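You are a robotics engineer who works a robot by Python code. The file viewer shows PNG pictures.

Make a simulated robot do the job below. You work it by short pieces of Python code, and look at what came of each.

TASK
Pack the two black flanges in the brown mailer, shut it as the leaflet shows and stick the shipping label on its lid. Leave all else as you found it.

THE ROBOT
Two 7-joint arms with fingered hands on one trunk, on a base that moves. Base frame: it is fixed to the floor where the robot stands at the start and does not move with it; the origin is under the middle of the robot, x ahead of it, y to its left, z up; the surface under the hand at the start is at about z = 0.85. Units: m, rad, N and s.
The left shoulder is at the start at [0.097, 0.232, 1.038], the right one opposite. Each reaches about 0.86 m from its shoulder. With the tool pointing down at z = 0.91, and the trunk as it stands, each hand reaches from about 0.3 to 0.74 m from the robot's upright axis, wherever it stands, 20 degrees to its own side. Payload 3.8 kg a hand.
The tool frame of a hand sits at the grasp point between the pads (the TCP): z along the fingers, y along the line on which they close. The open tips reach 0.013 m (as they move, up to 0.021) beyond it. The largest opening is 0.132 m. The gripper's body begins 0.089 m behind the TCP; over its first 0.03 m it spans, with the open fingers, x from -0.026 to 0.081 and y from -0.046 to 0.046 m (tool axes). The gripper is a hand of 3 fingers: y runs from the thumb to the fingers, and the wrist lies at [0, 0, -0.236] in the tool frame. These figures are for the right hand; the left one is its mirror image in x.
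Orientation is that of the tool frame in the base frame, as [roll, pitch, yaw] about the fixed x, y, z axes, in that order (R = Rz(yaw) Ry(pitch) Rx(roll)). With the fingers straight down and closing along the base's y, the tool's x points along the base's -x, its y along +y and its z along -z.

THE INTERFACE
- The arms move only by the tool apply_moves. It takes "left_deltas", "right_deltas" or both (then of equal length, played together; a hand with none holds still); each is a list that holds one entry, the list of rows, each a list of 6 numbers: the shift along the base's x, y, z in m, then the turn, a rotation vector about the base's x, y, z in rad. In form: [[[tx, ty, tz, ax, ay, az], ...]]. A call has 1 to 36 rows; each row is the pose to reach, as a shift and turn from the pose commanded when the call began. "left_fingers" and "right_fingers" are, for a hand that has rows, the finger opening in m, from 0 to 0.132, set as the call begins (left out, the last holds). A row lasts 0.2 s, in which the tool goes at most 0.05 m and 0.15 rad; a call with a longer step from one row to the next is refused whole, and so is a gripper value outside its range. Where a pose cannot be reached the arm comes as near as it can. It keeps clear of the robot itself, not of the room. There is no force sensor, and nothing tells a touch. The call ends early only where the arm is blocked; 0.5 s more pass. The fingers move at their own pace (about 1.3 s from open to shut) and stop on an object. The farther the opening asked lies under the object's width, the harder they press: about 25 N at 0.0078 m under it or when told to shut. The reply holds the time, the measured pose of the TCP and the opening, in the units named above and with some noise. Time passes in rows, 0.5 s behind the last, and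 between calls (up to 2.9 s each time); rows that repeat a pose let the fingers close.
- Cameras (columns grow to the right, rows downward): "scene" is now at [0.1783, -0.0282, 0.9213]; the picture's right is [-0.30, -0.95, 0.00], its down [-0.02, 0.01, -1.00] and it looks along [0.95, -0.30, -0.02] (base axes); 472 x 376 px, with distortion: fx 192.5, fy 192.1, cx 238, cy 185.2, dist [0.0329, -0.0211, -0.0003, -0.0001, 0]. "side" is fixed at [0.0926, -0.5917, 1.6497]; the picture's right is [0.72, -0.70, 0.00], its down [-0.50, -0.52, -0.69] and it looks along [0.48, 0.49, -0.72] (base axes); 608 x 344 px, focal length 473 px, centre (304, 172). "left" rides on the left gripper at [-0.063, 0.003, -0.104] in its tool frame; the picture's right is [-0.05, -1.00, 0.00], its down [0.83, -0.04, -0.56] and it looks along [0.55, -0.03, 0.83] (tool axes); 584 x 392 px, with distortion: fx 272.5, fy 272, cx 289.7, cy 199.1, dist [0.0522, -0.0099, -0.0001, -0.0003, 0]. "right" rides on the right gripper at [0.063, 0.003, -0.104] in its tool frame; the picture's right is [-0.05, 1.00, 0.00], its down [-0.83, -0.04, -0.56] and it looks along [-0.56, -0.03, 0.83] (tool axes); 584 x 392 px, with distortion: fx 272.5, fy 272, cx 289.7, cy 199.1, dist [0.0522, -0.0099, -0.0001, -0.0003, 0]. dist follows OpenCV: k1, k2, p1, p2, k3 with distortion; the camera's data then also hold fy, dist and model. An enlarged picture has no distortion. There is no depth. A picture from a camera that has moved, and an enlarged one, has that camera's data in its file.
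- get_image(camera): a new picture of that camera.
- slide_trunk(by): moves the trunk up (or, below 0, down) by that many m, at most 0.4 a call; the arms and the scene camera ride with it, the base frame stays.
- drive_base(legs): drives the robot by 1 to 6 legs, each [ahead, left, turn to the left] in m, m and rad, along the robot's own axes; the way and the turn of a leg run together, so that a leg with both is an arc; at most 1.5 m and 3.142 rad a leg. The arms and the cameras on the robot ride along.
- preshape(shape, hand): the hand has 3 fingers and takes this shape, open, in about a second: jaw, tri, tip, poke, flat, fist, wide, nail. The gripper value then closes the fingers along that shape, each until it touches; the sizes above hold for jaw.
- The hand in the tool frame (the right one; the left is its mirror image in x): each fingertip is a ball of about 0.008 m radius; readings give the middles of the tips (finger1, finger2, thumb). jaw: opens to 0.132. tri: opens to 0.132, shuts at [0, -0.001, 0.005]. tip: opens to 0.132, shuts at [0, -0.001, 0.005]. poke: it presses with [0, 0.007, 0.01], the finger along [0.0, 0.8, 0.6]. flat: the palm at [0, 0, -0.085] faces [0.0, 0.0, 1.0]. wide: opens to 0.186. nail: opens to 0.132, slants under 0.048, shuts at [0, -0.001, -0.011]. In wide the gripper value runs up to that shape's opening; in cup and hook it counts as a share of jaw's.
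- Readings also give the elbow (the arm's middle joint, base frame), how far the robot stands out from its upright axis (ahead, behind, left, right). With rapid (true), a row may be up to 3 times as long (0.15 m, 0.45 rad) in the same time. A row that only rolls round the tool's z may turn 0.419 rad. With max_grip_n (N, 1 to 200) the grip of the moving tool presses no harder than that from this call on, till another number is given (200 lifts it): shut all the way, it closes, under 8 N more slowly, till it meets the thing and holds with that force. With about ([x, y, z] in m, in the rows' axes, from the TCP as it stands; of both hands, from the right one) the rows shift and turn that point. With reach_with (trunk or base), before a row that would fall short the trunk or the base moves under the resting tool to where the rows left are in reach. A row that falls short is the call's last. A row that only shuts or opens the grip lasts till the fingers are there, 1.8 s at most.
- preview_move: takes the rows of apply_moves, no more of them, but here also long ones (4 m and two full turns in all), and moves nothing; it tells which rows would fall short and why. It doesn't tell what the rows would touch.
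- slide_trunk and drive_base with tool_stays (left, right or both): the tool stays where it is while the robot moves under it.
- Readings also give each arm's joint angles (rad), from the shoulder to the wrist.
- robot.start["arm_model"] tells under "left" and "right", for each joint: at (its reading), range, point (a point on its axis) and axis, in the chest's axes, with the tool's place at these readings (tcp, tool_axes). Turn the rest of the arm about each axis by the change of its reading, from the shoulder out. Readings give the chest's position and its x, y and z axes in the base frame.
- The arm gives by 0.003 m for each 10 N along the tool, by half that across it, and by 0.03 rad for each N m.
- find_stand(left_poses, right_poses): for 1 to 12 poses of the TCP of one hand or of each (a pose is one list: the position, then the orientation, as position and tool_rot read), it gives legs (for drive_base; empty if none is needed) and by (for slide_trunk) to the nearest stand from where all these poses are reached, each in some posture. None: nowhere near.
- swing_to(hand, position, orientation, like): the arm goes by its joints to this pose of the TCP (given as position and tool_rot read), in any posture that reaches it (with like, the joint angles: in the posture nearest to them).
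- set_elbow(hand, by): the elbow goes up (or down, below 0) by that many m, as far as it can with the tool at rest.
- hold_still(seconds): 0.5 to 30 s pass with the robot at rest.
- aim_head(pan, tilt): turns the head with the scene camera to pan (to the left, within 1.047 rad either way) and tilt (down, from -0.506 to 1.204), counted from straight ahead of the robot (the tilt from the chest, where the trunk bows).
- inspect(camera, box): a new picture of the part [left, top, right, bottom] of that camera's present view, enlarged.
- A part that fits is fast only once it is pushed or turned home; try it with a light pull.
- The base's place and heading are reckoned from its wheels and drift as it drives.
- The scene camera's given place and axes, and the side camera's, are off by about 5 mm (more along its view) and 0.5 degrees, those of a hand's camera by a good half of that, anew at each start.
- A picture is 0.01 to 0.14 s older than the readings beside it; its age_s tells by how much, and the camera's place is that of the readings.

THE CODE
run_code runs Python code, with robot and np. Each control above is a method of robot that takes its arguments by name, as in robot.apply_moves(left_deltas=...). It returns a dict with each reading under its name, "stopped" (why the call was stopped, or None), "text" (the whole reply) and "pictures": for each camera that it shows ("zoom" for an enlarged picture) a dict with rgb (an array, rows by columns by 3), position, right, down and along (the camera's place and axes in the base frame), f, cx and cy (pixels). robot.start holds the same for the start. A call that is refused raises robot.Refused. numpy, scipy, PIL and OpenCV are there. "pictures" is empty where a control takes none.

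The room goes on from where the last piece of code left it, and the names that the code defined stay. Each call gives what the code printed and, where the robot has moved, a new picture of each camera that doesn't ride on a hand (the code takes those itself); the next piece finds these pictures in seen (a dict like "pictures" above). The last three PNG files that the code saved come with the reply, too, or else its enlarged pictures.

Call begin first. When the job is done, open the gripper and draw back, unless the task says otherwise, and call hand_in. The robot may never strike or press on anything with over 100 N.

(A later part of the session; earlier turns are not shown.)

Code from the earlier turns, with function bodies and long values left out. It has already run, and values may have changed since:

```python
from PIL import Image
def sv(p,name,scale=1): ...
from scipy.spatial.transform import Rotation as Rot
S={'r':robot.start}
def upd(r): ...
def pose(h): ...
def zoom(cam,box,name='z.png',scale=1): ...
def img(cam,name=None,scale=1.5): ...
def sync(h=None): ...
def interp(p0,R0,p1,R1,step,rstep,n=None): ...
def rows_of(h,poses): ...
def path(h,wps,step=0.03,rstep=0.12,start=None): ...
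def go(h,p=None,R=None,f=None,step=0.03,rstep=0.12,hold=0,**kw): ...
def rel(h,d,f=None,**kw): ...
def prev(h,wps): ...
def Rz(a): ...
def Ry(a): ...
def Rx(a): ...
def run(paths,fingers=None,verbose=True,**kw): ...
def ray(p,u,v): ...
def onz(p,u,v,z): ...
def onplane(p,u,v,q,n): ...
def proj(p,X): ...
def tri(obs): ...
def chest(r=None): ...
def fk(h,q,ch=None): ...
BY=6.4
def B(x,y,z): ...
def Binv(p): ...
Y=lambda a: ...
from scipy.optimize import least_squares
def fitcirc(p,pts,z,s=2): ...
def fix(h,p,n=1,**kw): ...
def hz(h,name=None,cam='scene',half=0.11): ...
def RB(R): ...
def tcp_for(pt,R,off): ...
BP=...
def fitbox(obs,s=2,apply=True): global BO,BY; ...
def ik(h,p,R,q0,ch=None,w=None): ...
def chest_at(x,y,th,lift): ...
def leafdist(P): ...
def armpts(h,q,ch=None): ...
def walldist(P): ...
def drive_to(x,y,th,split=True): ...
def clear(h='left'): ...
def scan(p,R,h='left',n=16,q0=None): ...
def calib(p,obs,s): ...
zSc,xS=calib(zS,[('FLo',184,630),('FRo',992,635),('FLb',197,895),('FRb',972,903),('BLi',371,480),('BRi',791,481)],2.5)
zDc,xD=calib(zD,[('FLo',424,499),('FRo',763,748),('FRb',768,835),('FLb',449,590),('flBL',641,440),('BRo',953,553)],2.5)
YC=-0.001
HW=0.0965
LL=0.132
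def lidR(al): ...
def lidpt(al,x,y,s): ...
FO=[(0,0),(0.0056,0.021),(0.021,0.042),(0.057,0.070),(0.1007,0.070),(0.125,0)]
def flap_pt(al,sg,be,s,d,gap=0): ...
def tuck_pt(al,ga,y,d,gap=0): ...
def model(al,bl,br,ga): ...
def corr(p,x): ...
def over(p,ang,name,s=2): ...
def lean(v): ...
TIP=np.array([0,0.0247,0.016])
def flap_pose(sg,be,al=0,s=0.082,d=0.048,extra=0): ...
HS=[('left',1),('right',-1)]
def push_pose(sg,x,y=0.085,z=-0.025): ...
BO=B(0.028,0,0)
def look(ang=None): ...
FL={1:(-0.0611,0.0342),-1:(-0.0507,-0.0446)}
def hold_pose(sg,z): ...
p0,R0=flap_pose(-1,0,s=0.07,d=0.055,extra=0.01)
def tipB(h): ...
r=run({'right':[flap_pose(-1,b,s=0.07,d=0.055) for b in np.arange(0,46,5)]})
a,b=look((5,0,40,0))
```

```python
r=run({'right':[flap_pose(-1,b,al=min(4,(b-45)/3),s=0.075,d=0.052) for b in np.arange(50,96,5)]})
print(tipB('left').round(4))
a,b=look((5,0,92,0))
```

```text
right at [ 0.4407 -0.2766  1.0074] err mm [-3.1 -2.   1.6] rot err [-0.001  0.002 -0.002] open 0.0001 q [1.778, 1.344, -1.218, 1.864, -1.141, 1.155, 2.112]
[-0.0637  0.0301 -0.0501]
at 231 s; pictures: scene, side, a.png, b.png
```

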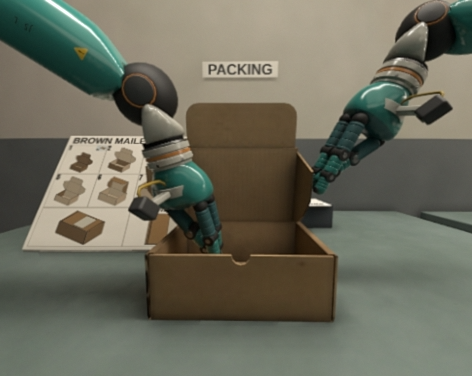

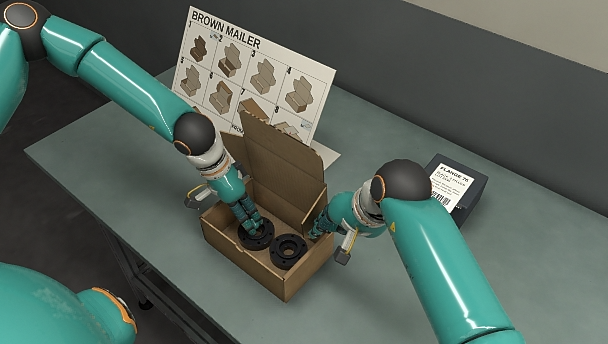

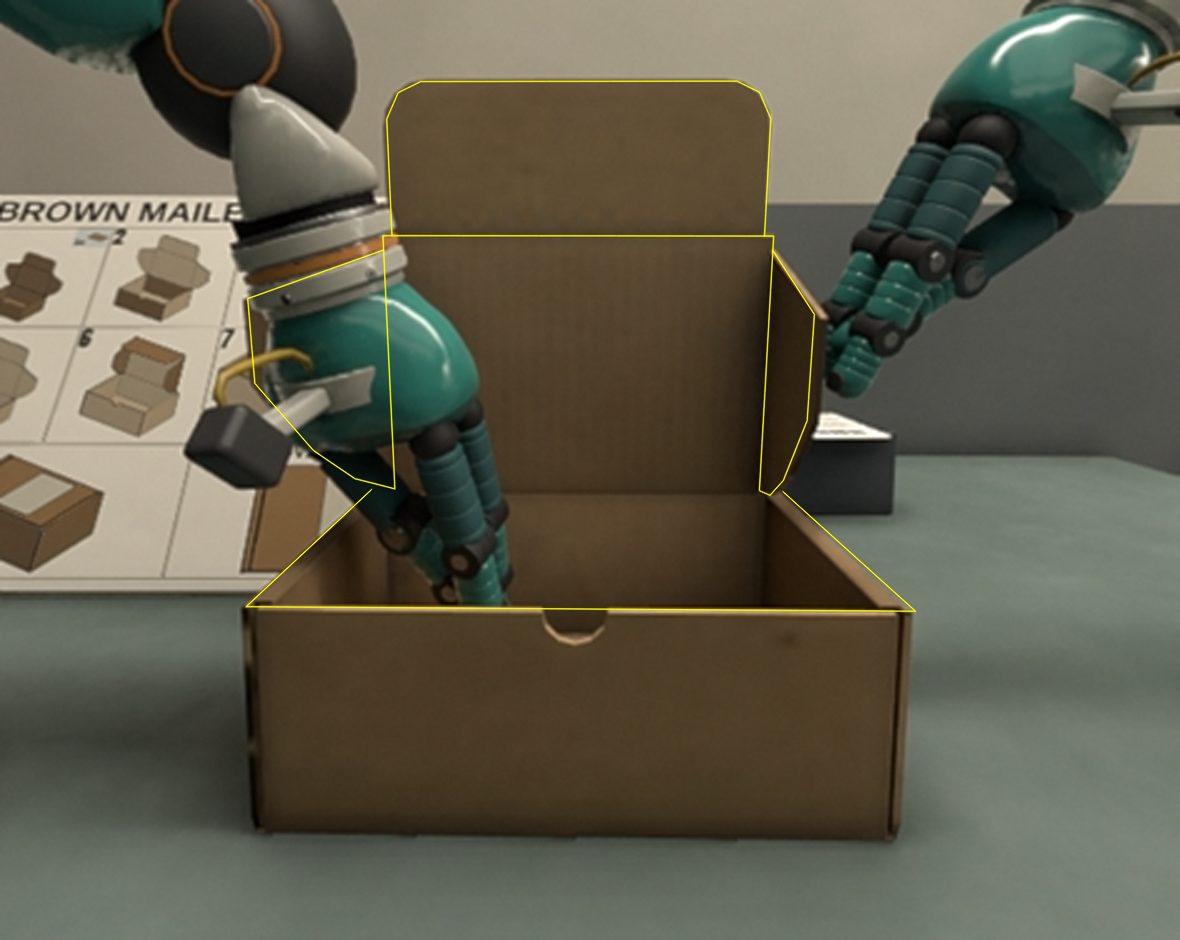

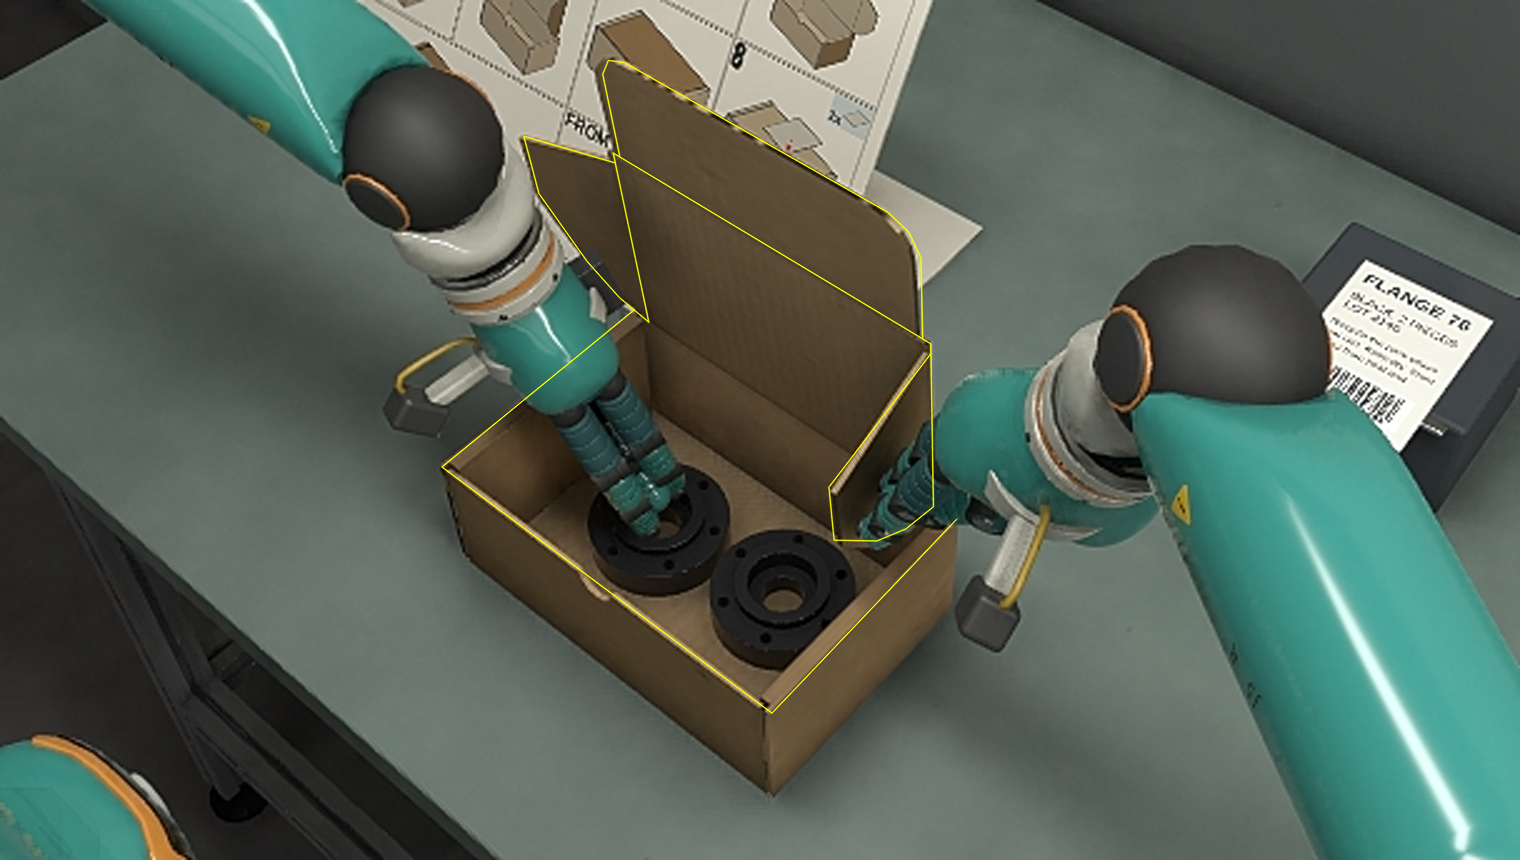

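```python
r=run({'right':[flap_pose(-1,b,al=np.interp(b,[95,135],[4,-2]),s=0.075,d=0.052) for b in np.arange(100,136,5)]})
a,b=look((0,0,130,0)); Image.open('b.png').save('c.png')
r=run({'right':[flap_pose(-1,b,al=0,s=0.075,d=0.052) for b in np.arange(130,44,-10)]})
a,b=look((2,0,100,0))
```

```text
right at [ 0.4436 -0.242   1.0171] err mm [-2.4 -1.1  2.6] rot err [-0.001 -0.001  0.001] open 0.0001 q [1.84, 1.342, -1.246, 2.115, -1.573, 1.009, 2.482]
right at [ 0.4761 -0.3057  1.0115] err mm [-1.  -0.8  1.5] rot err [ 0.002 -0.     0.003] open 0.0001 q [1.785, 1.253, -1.227, 1.581, -1.052, 1.368, 1.936]
at 235 s; pictures: scene, side, c.png, a.png, b.png
```

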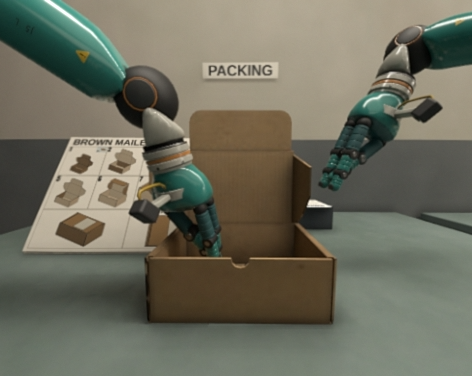

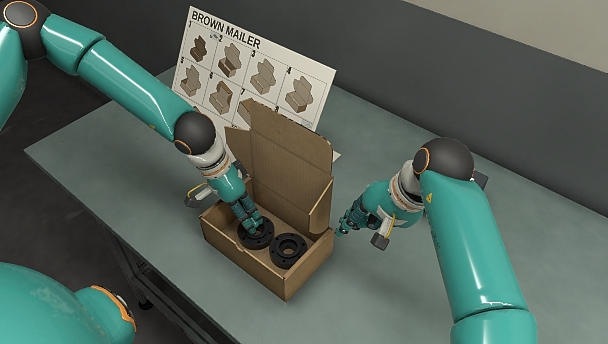

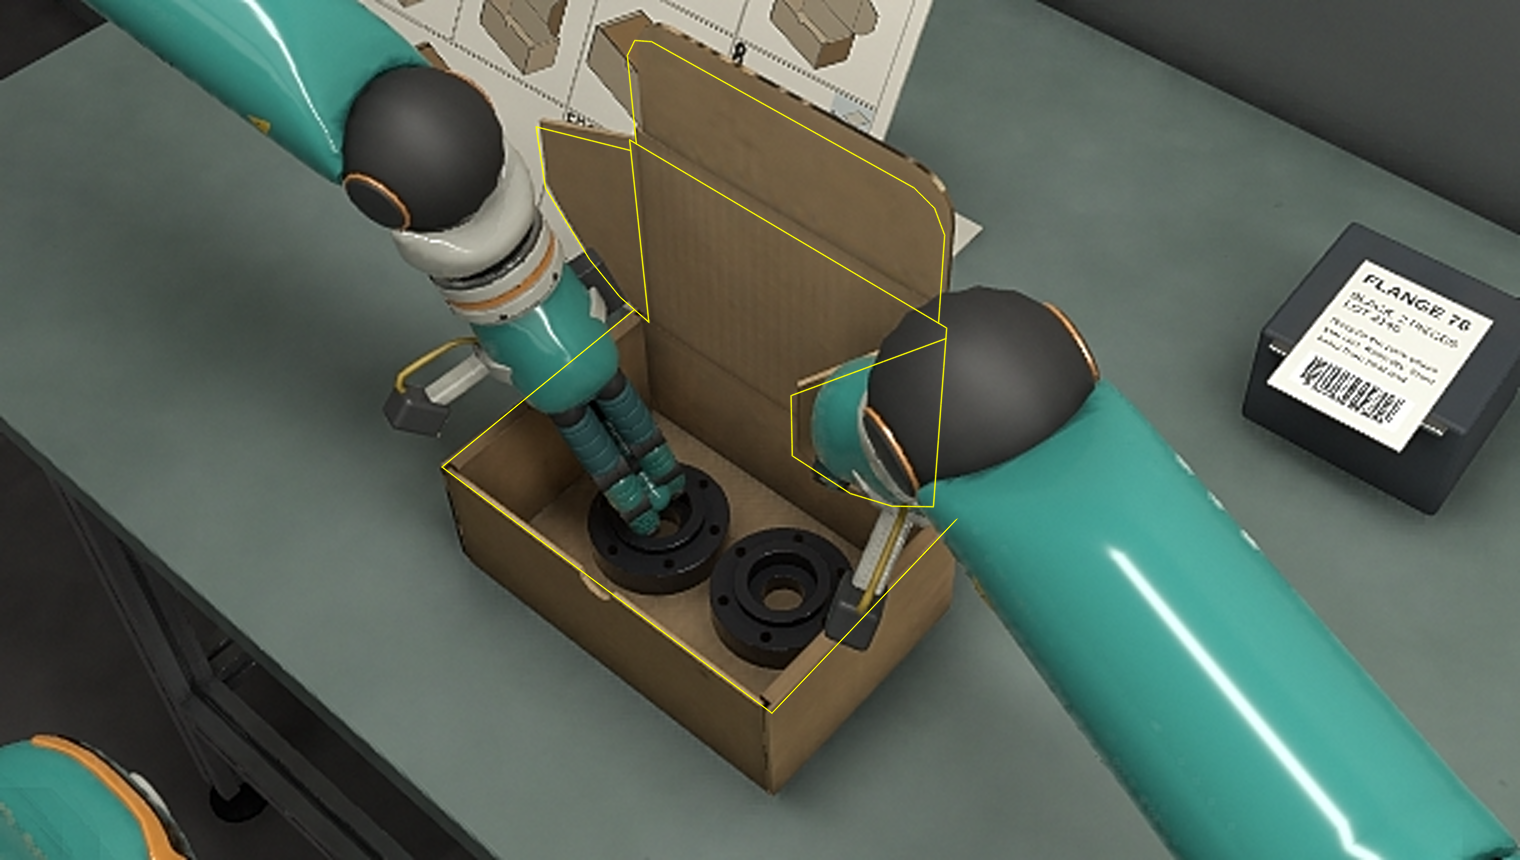

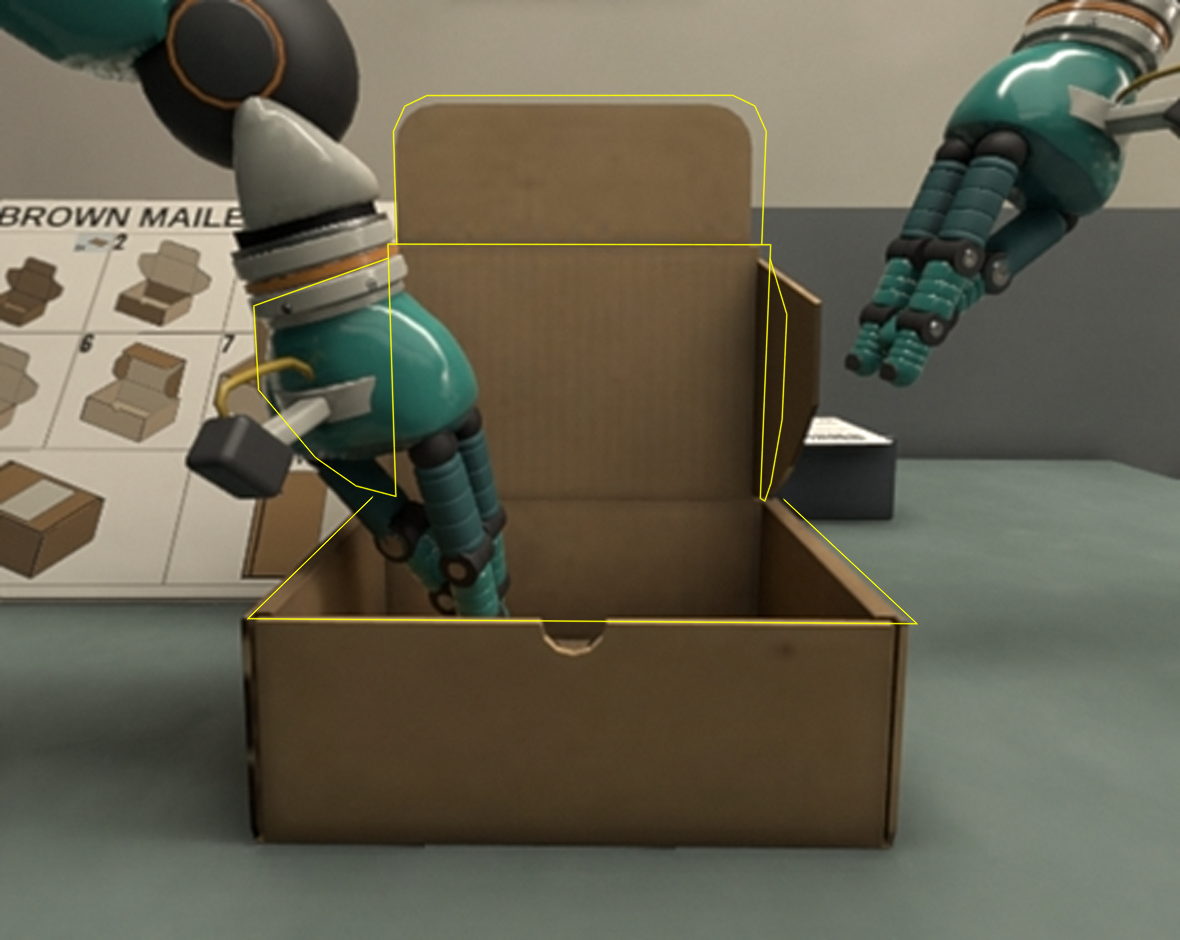

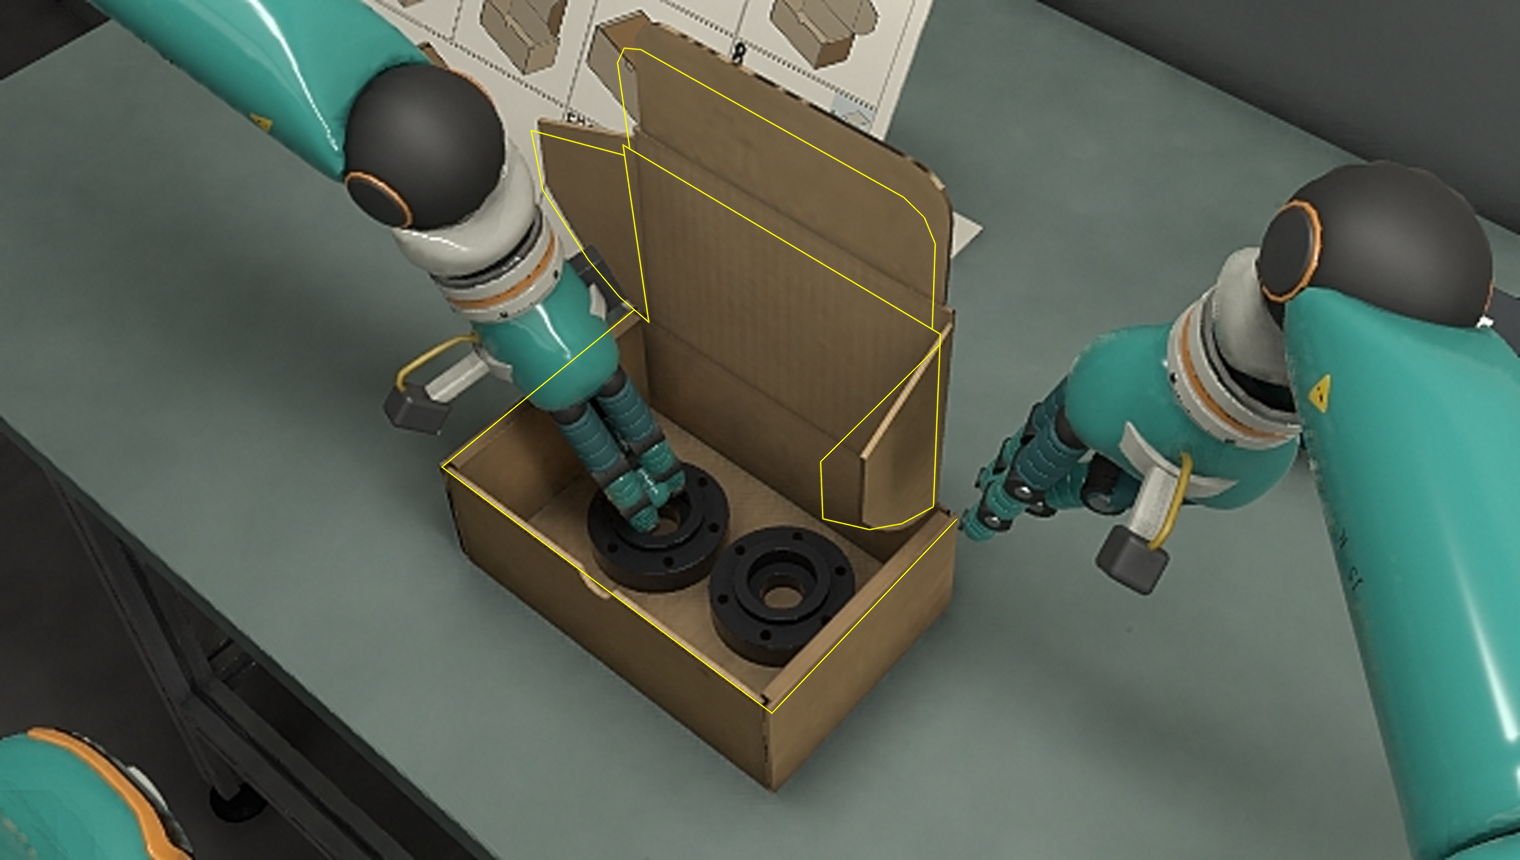

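```python
ANG=[0,0,0,0]
def npt(n,A):
    al,bl,br,ga=A
    if n in BP: return np.array(BP[n])
    if n=='lidTL': return lidpt(al,0,YC+HW,LL)
    if n=='lidTR': return lidpt(al,0,YC-HW,LL)
    if n[:2]=='fL': return flap_pt(al,1,bl,*FO[int(n[2])])
    if n[:2]=='fR': return flap_pt(al,-1,br,*FO[int(n[2])])
    if n=='tuckM': return tuck_pt(al,ga,0,0.072)
    if n=='tuckL': return tuck_pt(al,ga,0.086,0.067)
    if n=='tuckR': return tuck_pt(al,ga,-0.086,0.067)
def fitall(obs,A0,s=2.5):
    global BO,BY,ANG
    x0=np.array([BO[0],BO[1],BY,*A0],float)
    def f(x):
        return np.concatenate([proj(p,np.array([x[0],x[1],BO[2]])+Rz(x[2]).apply(npt(n,x[3:])))[0]-np.array([u,v])/s for p,n,u,v in obs]+[(x-x0)*[30,30,0.05,0.01,0.01,0.01,0.01]])
    o=least_squares(f,x0,x_scale=[0.01,0.01,1,5,5,5,5]); print('box',o.x[:3].round(4),'ang',o.x[3:].round(1),'res',o.fun[:-7].round(1))
    BO=np.array([o.x[0],o.x[1],BO[2]]); BY=o.x[2]; ANG=list(o.x[3:])
fitall([(a,'FLo',242,618),(a,'FRo',909,622),(a,'FLb',253,841),(a,'FRb',895,847),(a,'lidTR',762,245),(a,'fR4',818,301),(b,'FLo',439,465),(b,'FRo',771,708),(b,'FRb',773,792),(b,'lidTR',951,312),(b,'lidTL',636,130),(b,'fR4',862,457),(b,'fR3',866,517),(b,'fL4',540,120)],[-3,0,82,0])
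r=upd(robot.hold_still(seconds=15))
a,b=look(ANG)
```

```text
box [ 0.4788 -0.1304  7.1198] ang [-3.1  0.4 84.5  0. ] res [ 0.2 -0.3 -0.4 -0.6 -0.1  0.5  0.4 -0.2 -1.8  0.7  0.3 -0.8  0.4 -0.4
  0.  -0.2  0.6  0.3  1.   0.6  0.1 -0.4  1.1  0.3 -2.5  1.5 -0.2 -0.4]
at 250 s; pictures: scene, side, a.png, b.png
```

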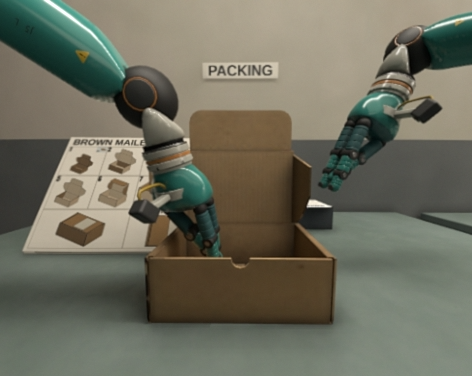

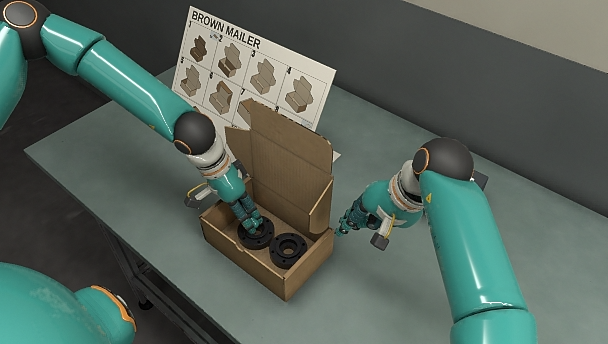

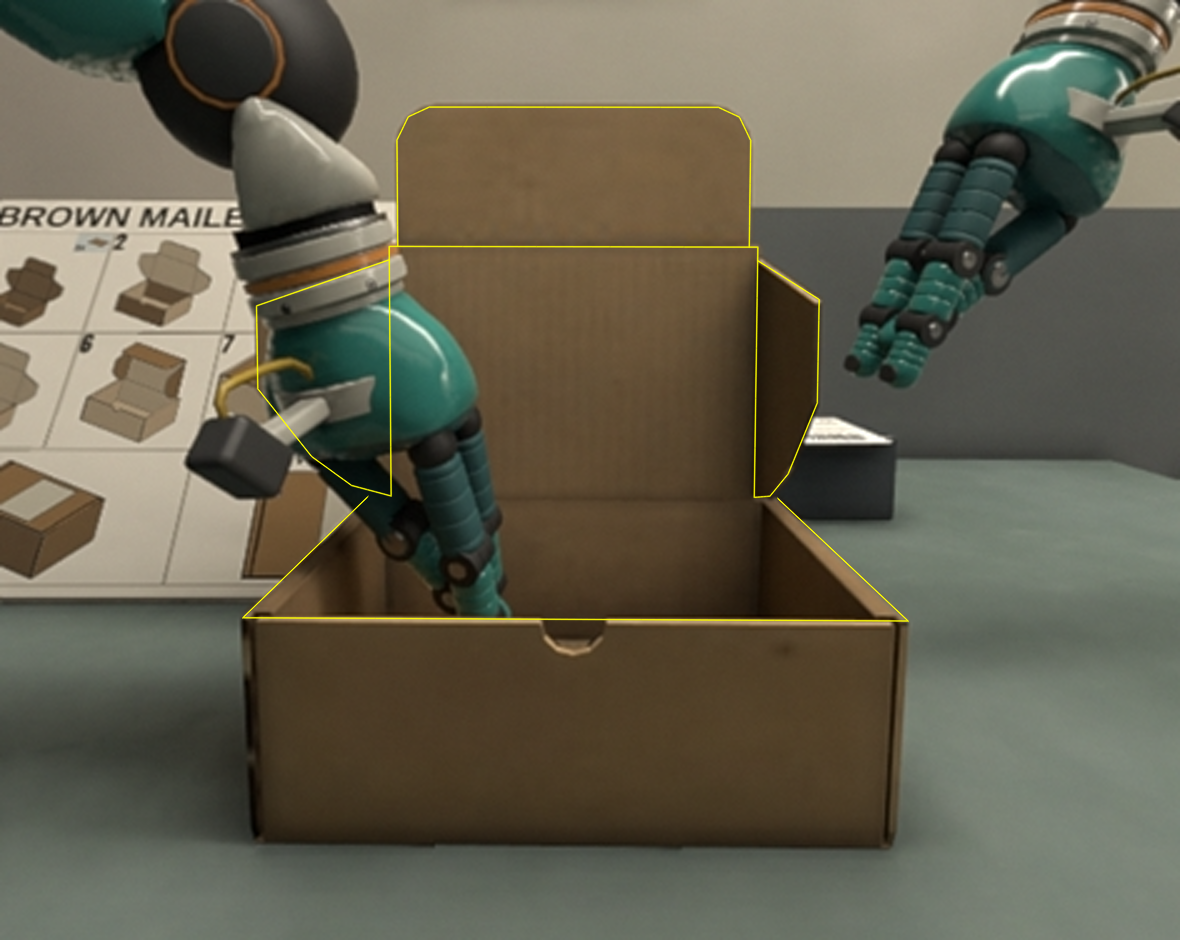

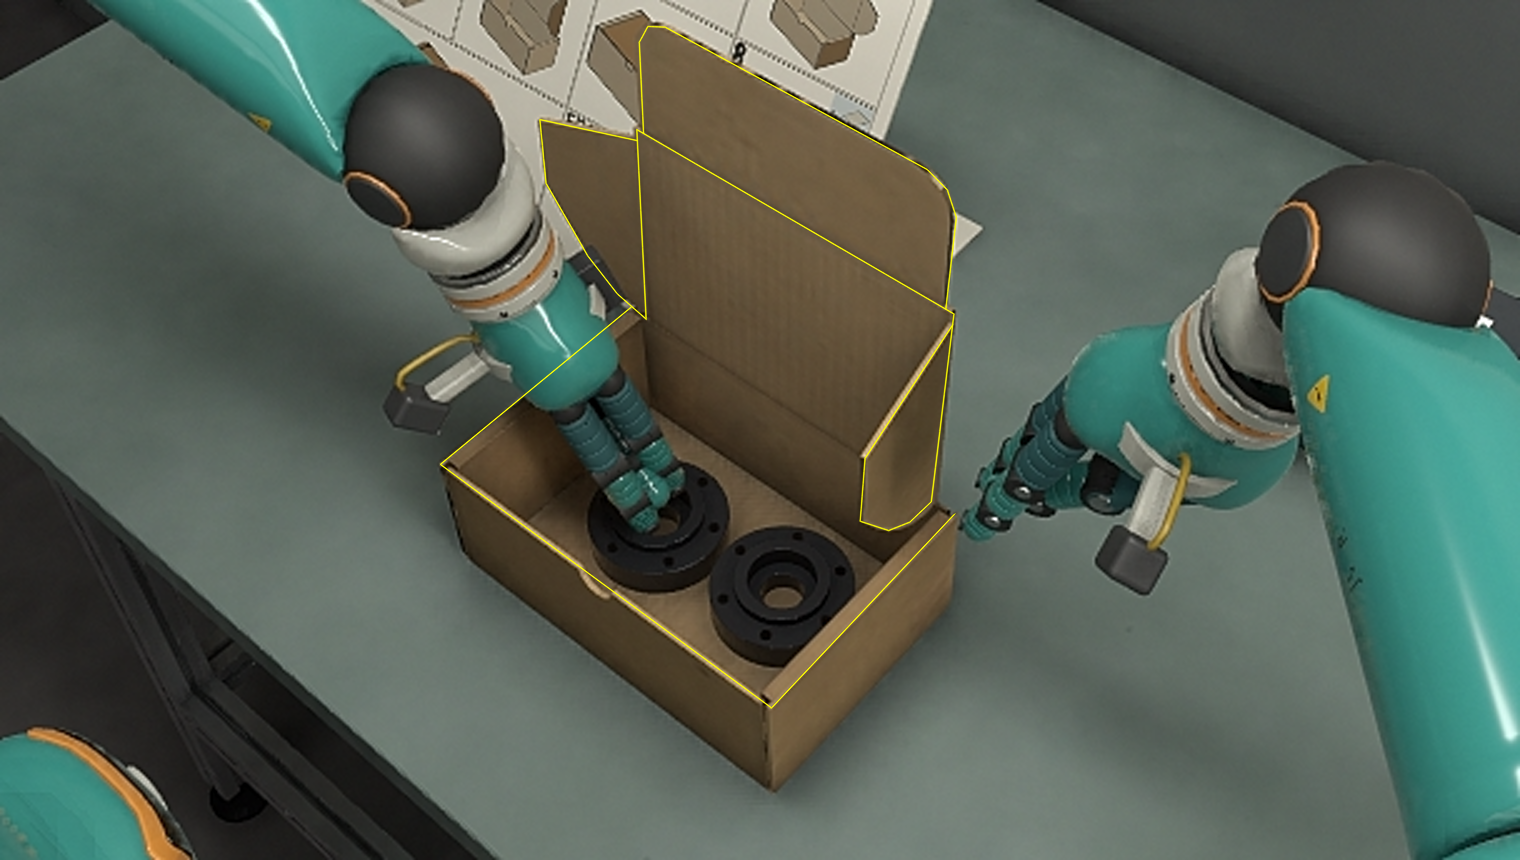

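```python
print(S['r']['left_fingertips'],tipB('left'))
r=run({'right':[flap_pose(-1,b,al=np.interp(b,[90,135,155],[-1,-4,-7]),s=0.075,d=0.052) for b in list(np.arange(55,130,10))+[130,135,140,145,150,153]]})
a,b=look((-7,0,145,0)); Image.open('a.png').save('c.png')
r=run({'right':[flap_pose(-1,b,al=-5,s=0.075,d=0.052) for b in np.arange(145,54,-10)]})
a,b=look((-6,0,97,0))
```

```text
[[-0.0113, 0.0211, 0.0159], [0.012, 0.0083, 0.0139], [0.0, 0.0219, 0.0018]] [-0.06313558  0.02988454 -0.04943961]
right at [ 0.4592 -0.2223  1.0181] err mm [-1.8 -0.1  0.9] rot err [ 0.     0.006 -0.001] open 0.0001 q [1.834, 1.26, -1.246, 2.03, -1.58, 1.023, 2.468]
right at [ 0.4799 -0.299   1.014 ] err mm [-0.7 -0.7  1.4] rot err [-0.002 -0.001  0.006] open 0.0001 q [1.794, 1.234, -1.227, 1.562, -1.054, 1.367, 1.932]
at 257 s; pictures: scene, side, c.png, a.png, b.png
```

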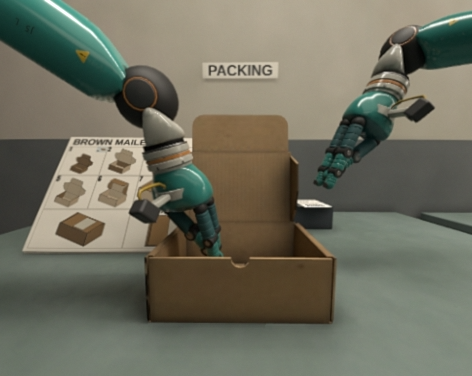

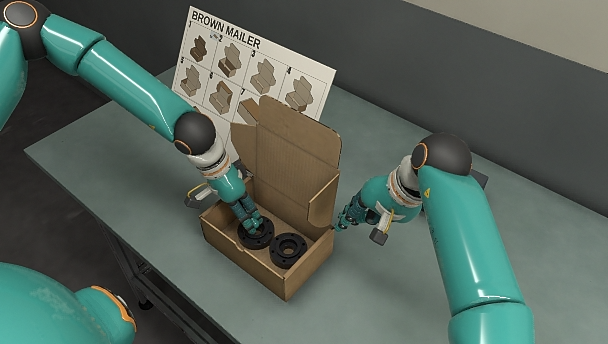

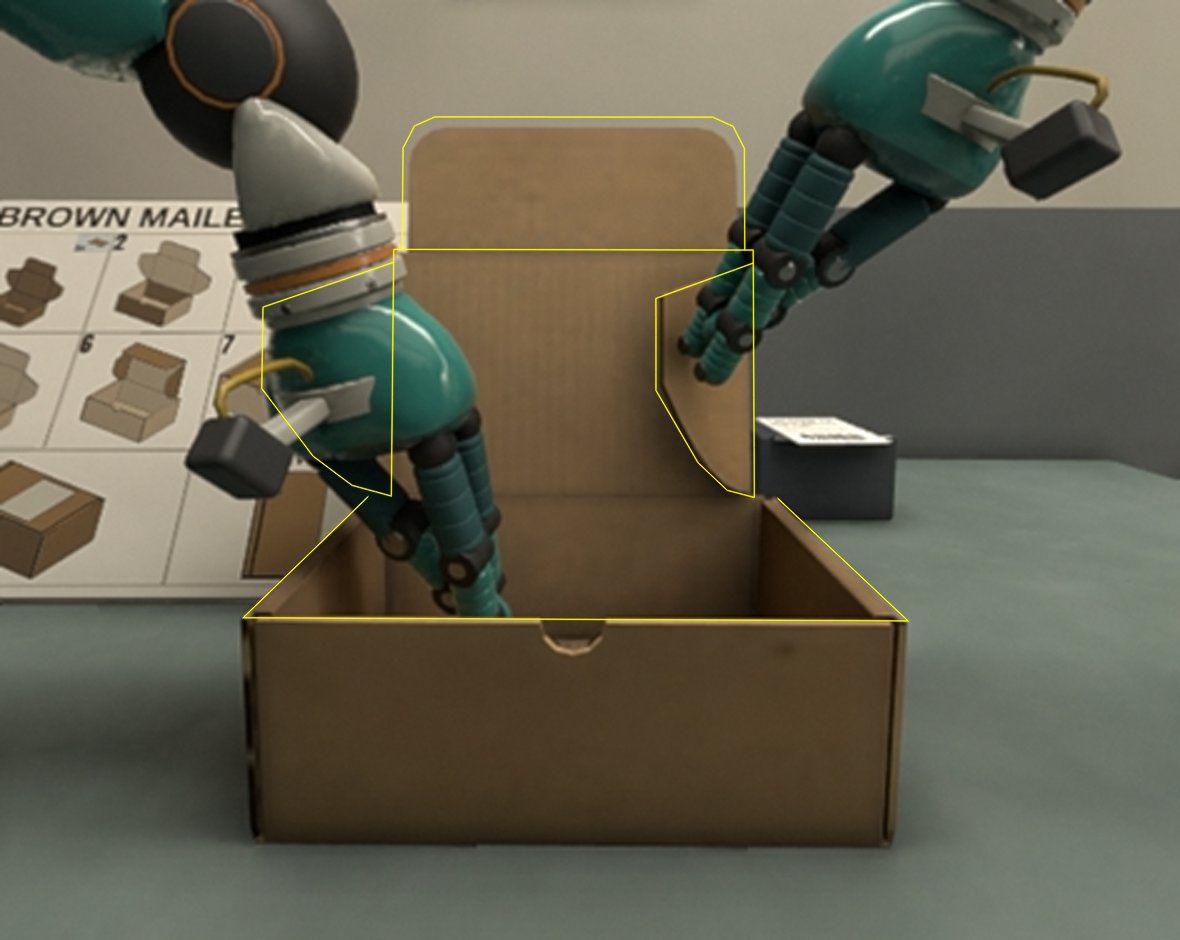

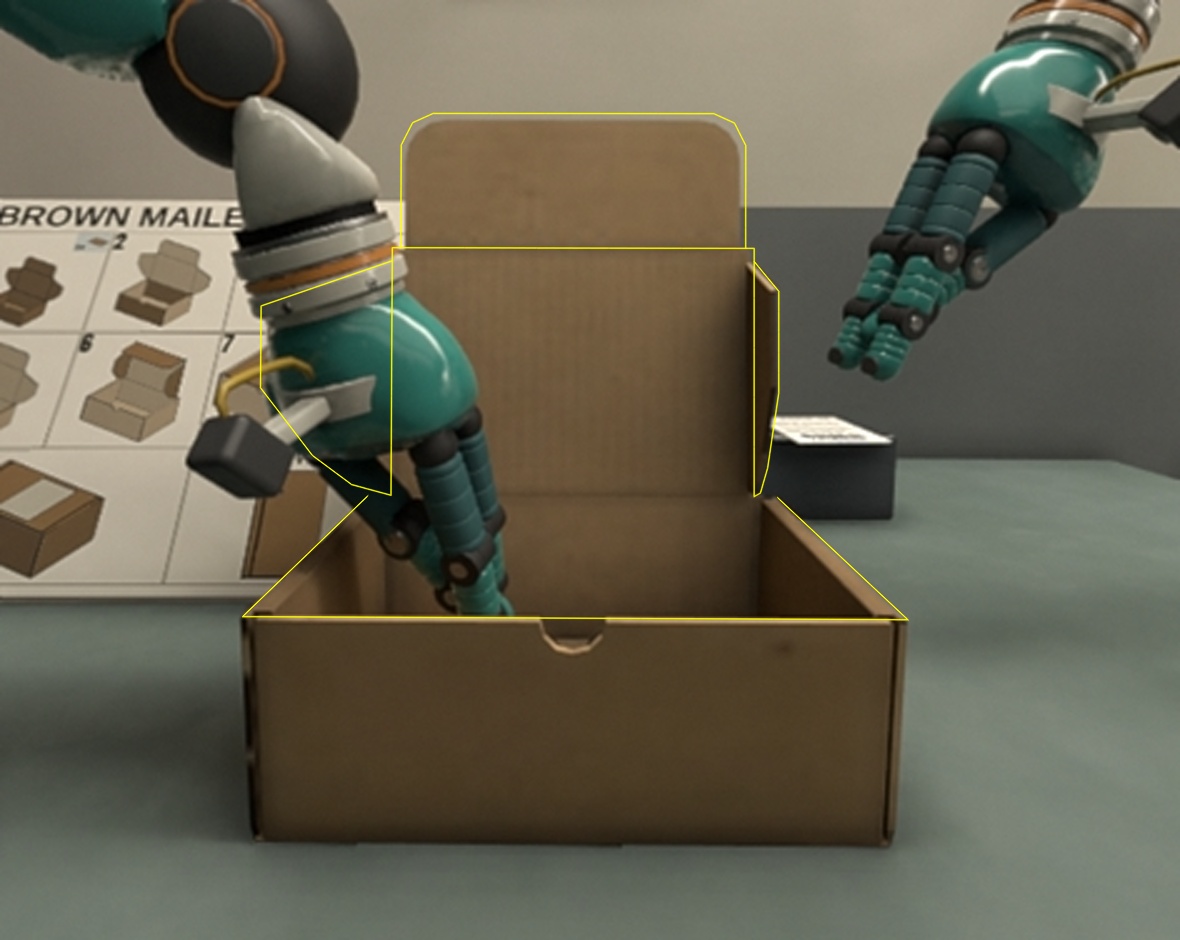

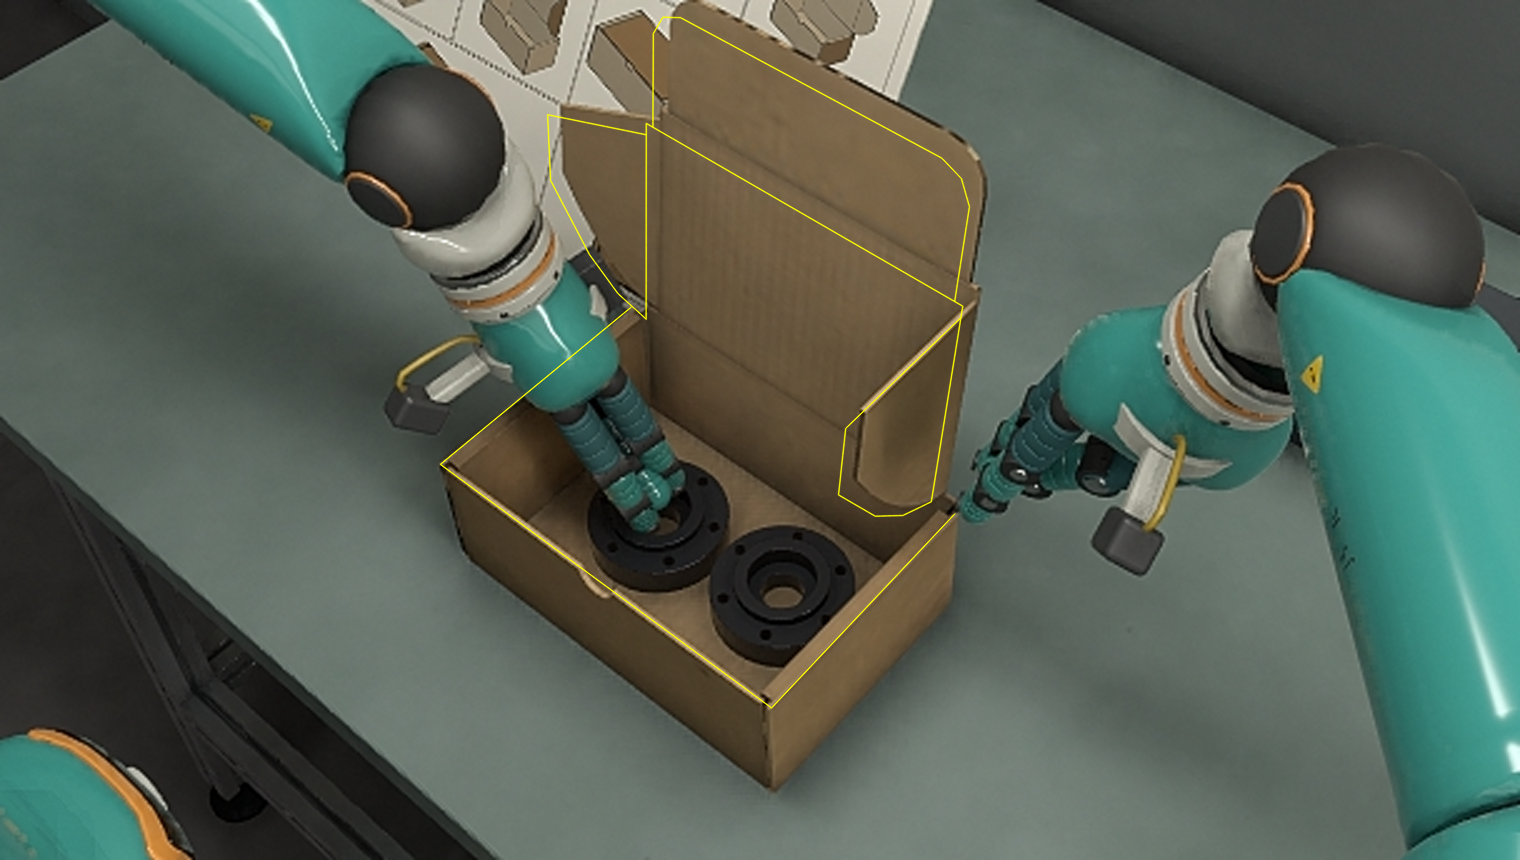

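```python
r=run({'left':path('left',[hold_pose(1,-0.03),hold_pose(1,0.03),(B(-0.12,0.22,0.12),None)],step=0.015),'right':path('right',[(B(-0.08,-0.24,0.10),None)],step=0.015)})
for h in ['left','right']: r=upd(robot.preshape(shape='jaw',hand=h))
Rw=RB(lean([0,-0.3,1])*Y(90))
def tuck_grip(al,ga,y=0.074,d=0.04):
    R0=Rot.from_matrix(np.array([[0,0,-1],[1,0,0],[0,-1,0]]).T)   # tool x,y,z as columns
    R=lidR(al)*Ry(-ga)*R0
    return B(*tuck_pt(al,ga,y,d,0.0015)),RB(R)
prev('right',[(B(-0.15,-0.15,0.08),Rw),(B(-0.135,-0.035,0.04),Rw),(B(-0.135,-0.03,-0.018),Rw)])
prev('left',[tuck_grip(-8,0,y=0.17),tuck_grip(-8,0),tuck_grip(-5,50),tuck_grip(0,110),tuck_grip(0,110,y=0.2)])
a,b=look((-9,0,97,0))
```

```text
left at [0.3314 0.0724 1.0503] err mm [-1.1 -0.7 -0.7] rot err [ 0.002 -0.001 -0.   ] open 0.0 q [2.485, 1.618, -1.883, 2.166, -1.154, 1.171, 2.175]
right at [ 0.4275 -0.3791  1.0312] err mm [-1.7 -0.7  0.2] rot err [-0.002 -0.001  0.006] open 0.0001 q [1.751, 1.525, -1.194, 1.775, -0.962, 1.388, 1.866]
every row is in reach
right fingertips at the last pose, as now bent (base frame): [[0.279, -0.195, 0.904], [0.281, -0.171, 0.908], [0.42, -0.166, 0.909]]
every row is in reach
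left fingertips at the last pose, as now bent (base frame): [[0.379, 0.051, 1.117], [0.402, 0.054, 1.125], [0.441, 0.06, 0.981]]
at 264 s; pictures: scene, side, a.png, b.png
```

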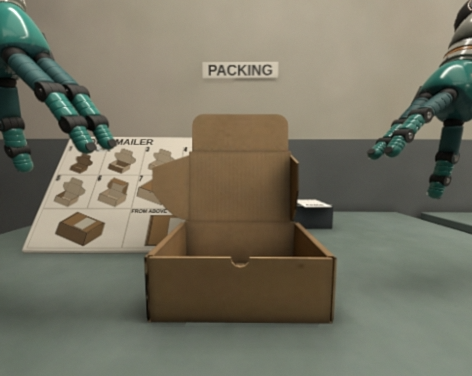

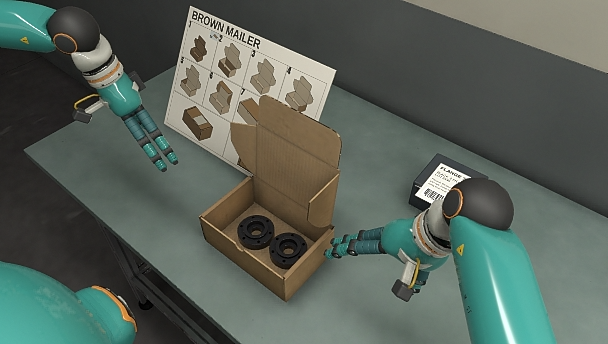

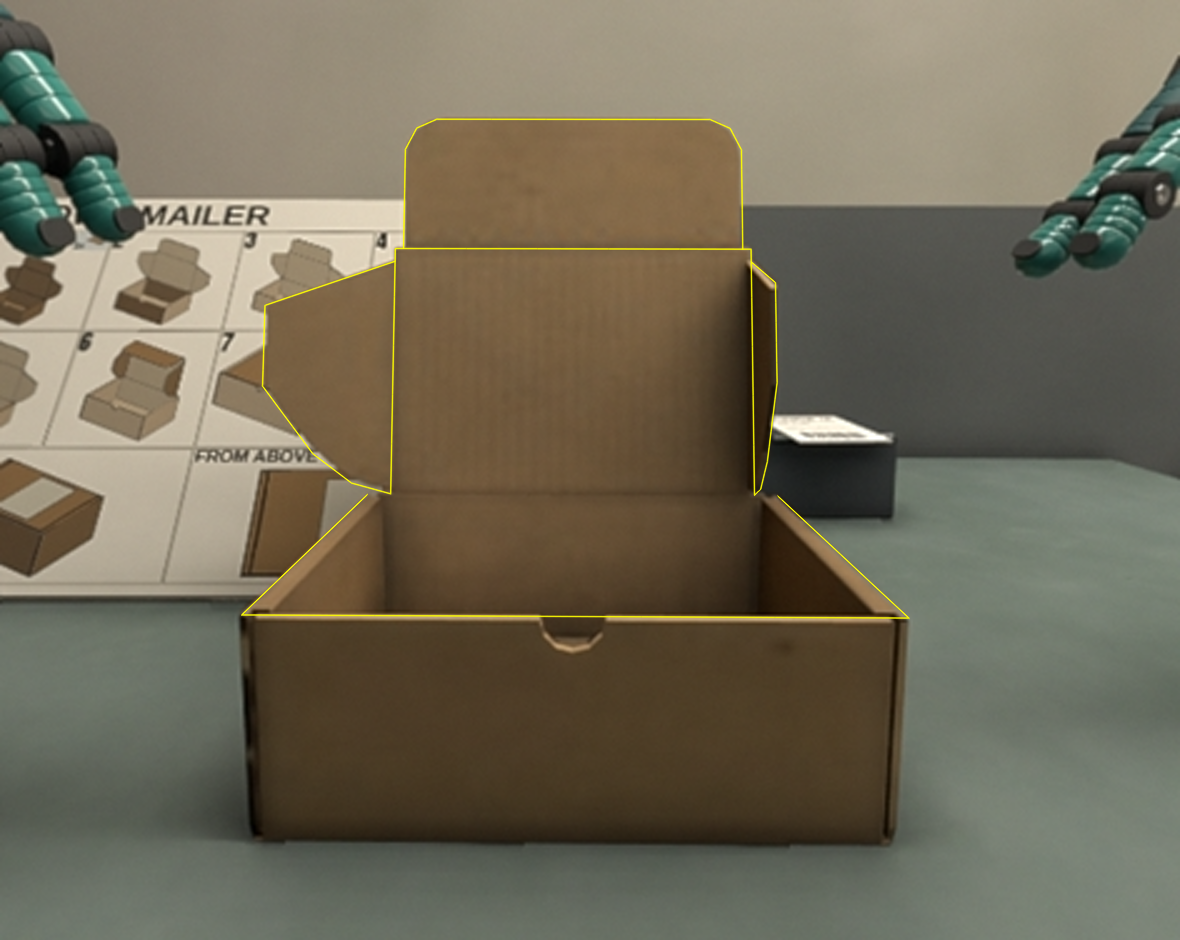

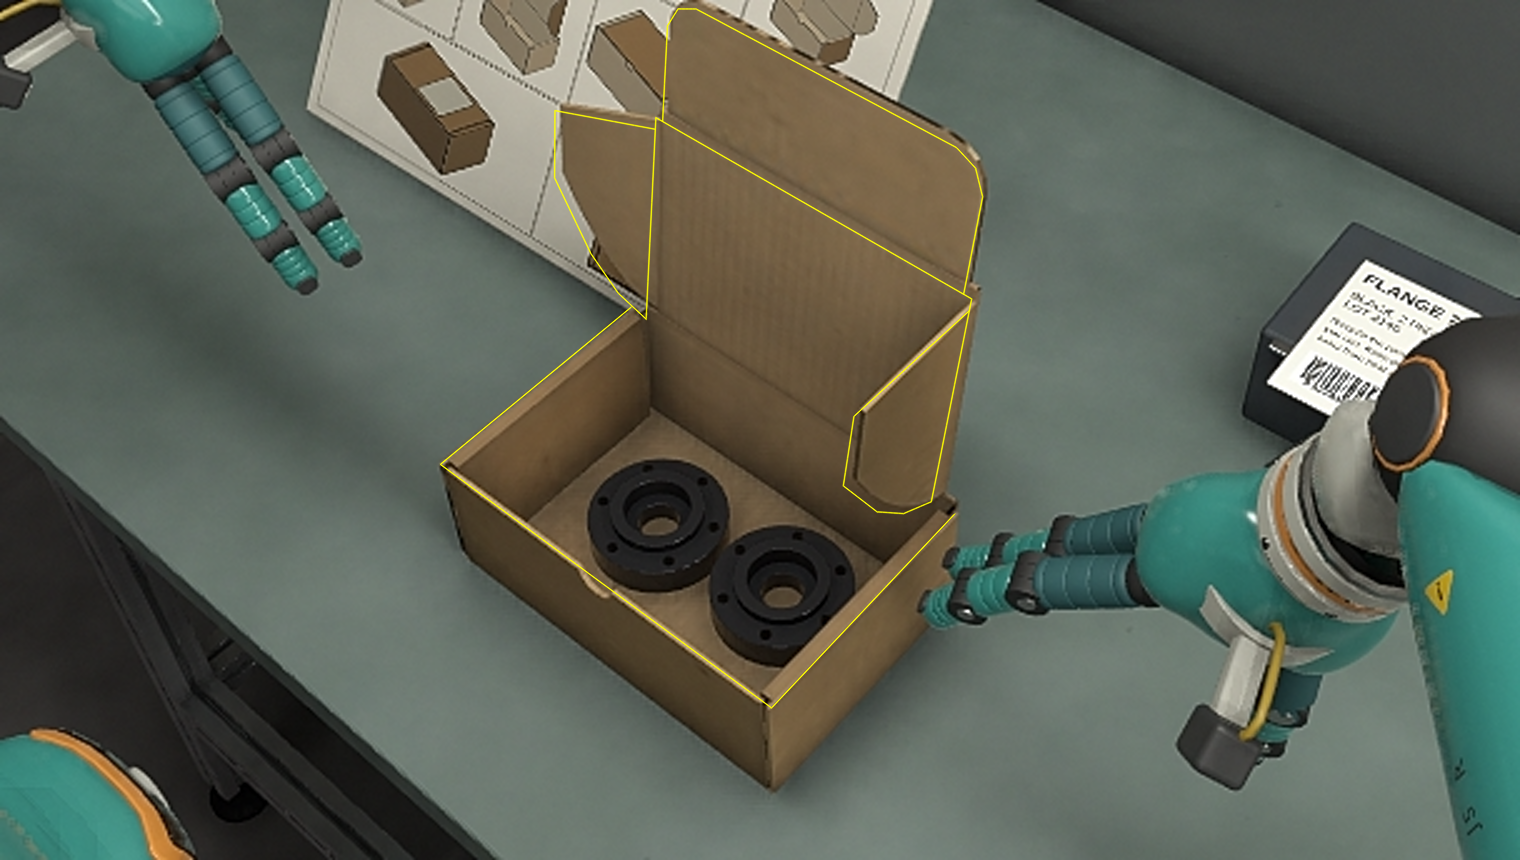

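```python
HX=0.005
def lidpt(al,x,y,s): return lidR(al).apply([x,y,s])+[HX,0,0]
def flap_pt(al,sg,be,s,d,gap=0):
    b=np.radians(be); u=np.array([-np.sin(b),sg*np.cos(b),0]); n=np.array([np.cos(b),sg*np.sin(b),0])
    return lidR(al).apply(np.array([0,YC+sg*HW,s])+d*u+gap*n)+[HX,0,0]
def tuck_pt(al,ga,y,d,gap=0):
    g=np.radians(ga); u=np.array([-np.sin(g),0,np.cos(g)]); n=np.array([np.cos(g),0,np.sin(g)])
    return lidR(al).apply(np.array([0,YC+y,LL])+d*u+gap*n)+[HX,0,0]
r=run({'right':path('right',[(B(-0.15,-0.17,0.08),Rw),(B(-0.135,-0.04,0.04),Rw),(B(-0.135,-0.034,0.02),Rw)],step=0.02),
       'left':path('left',[(B(-0.05,0.24,0.17),tuck_grip(-8,0)[1]),tuck_grip(-8,0,y=0.20),tuck_grip(-8,0,y=0.125)],step=0.02)},{'left':0.04,'right':0.035})
pL=img('left','a.png',2); pR=img('right','b.png',2)
b=corr(robot.inspect(camera='side',box=[180,60,385,320])['pictures']['zoom'],xD); over(b,(-8,0,97,0),'c.png',2.5)
over(pL,(-8,0,97,0),'a.png'); over(pR,(-8,0,97,0),'b.png')
```

```text
right at [ 0.3474 -0.1819  0.9529] err mm [-1.7 -1.1  1.9] rot err [-0.002 -0.002  0.   ] open 0.0352 q [1.782, 0.993, -1.236, 2.037, -1.431, 1.281, 1.422]
left at [ 0.4926 -0.0043  1.1009] err mm [-1.  -0.7 -0.2] rot err [ 0.002 -0.004 -0.003] open 0.0396 q [1.943, 1.18, -1.958, 1.286, 0.578, 1.234, 2.826]
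code45:29: RuntimeWarning: invalid value encountered in cast
  cv2.polylines(im,[(uv*16).astype(np.int32)],False,(255,255,0),1,cv2.LINE_AA,4)
at 270 s; pictures: scene, side, c.png, a.png, b.png
```

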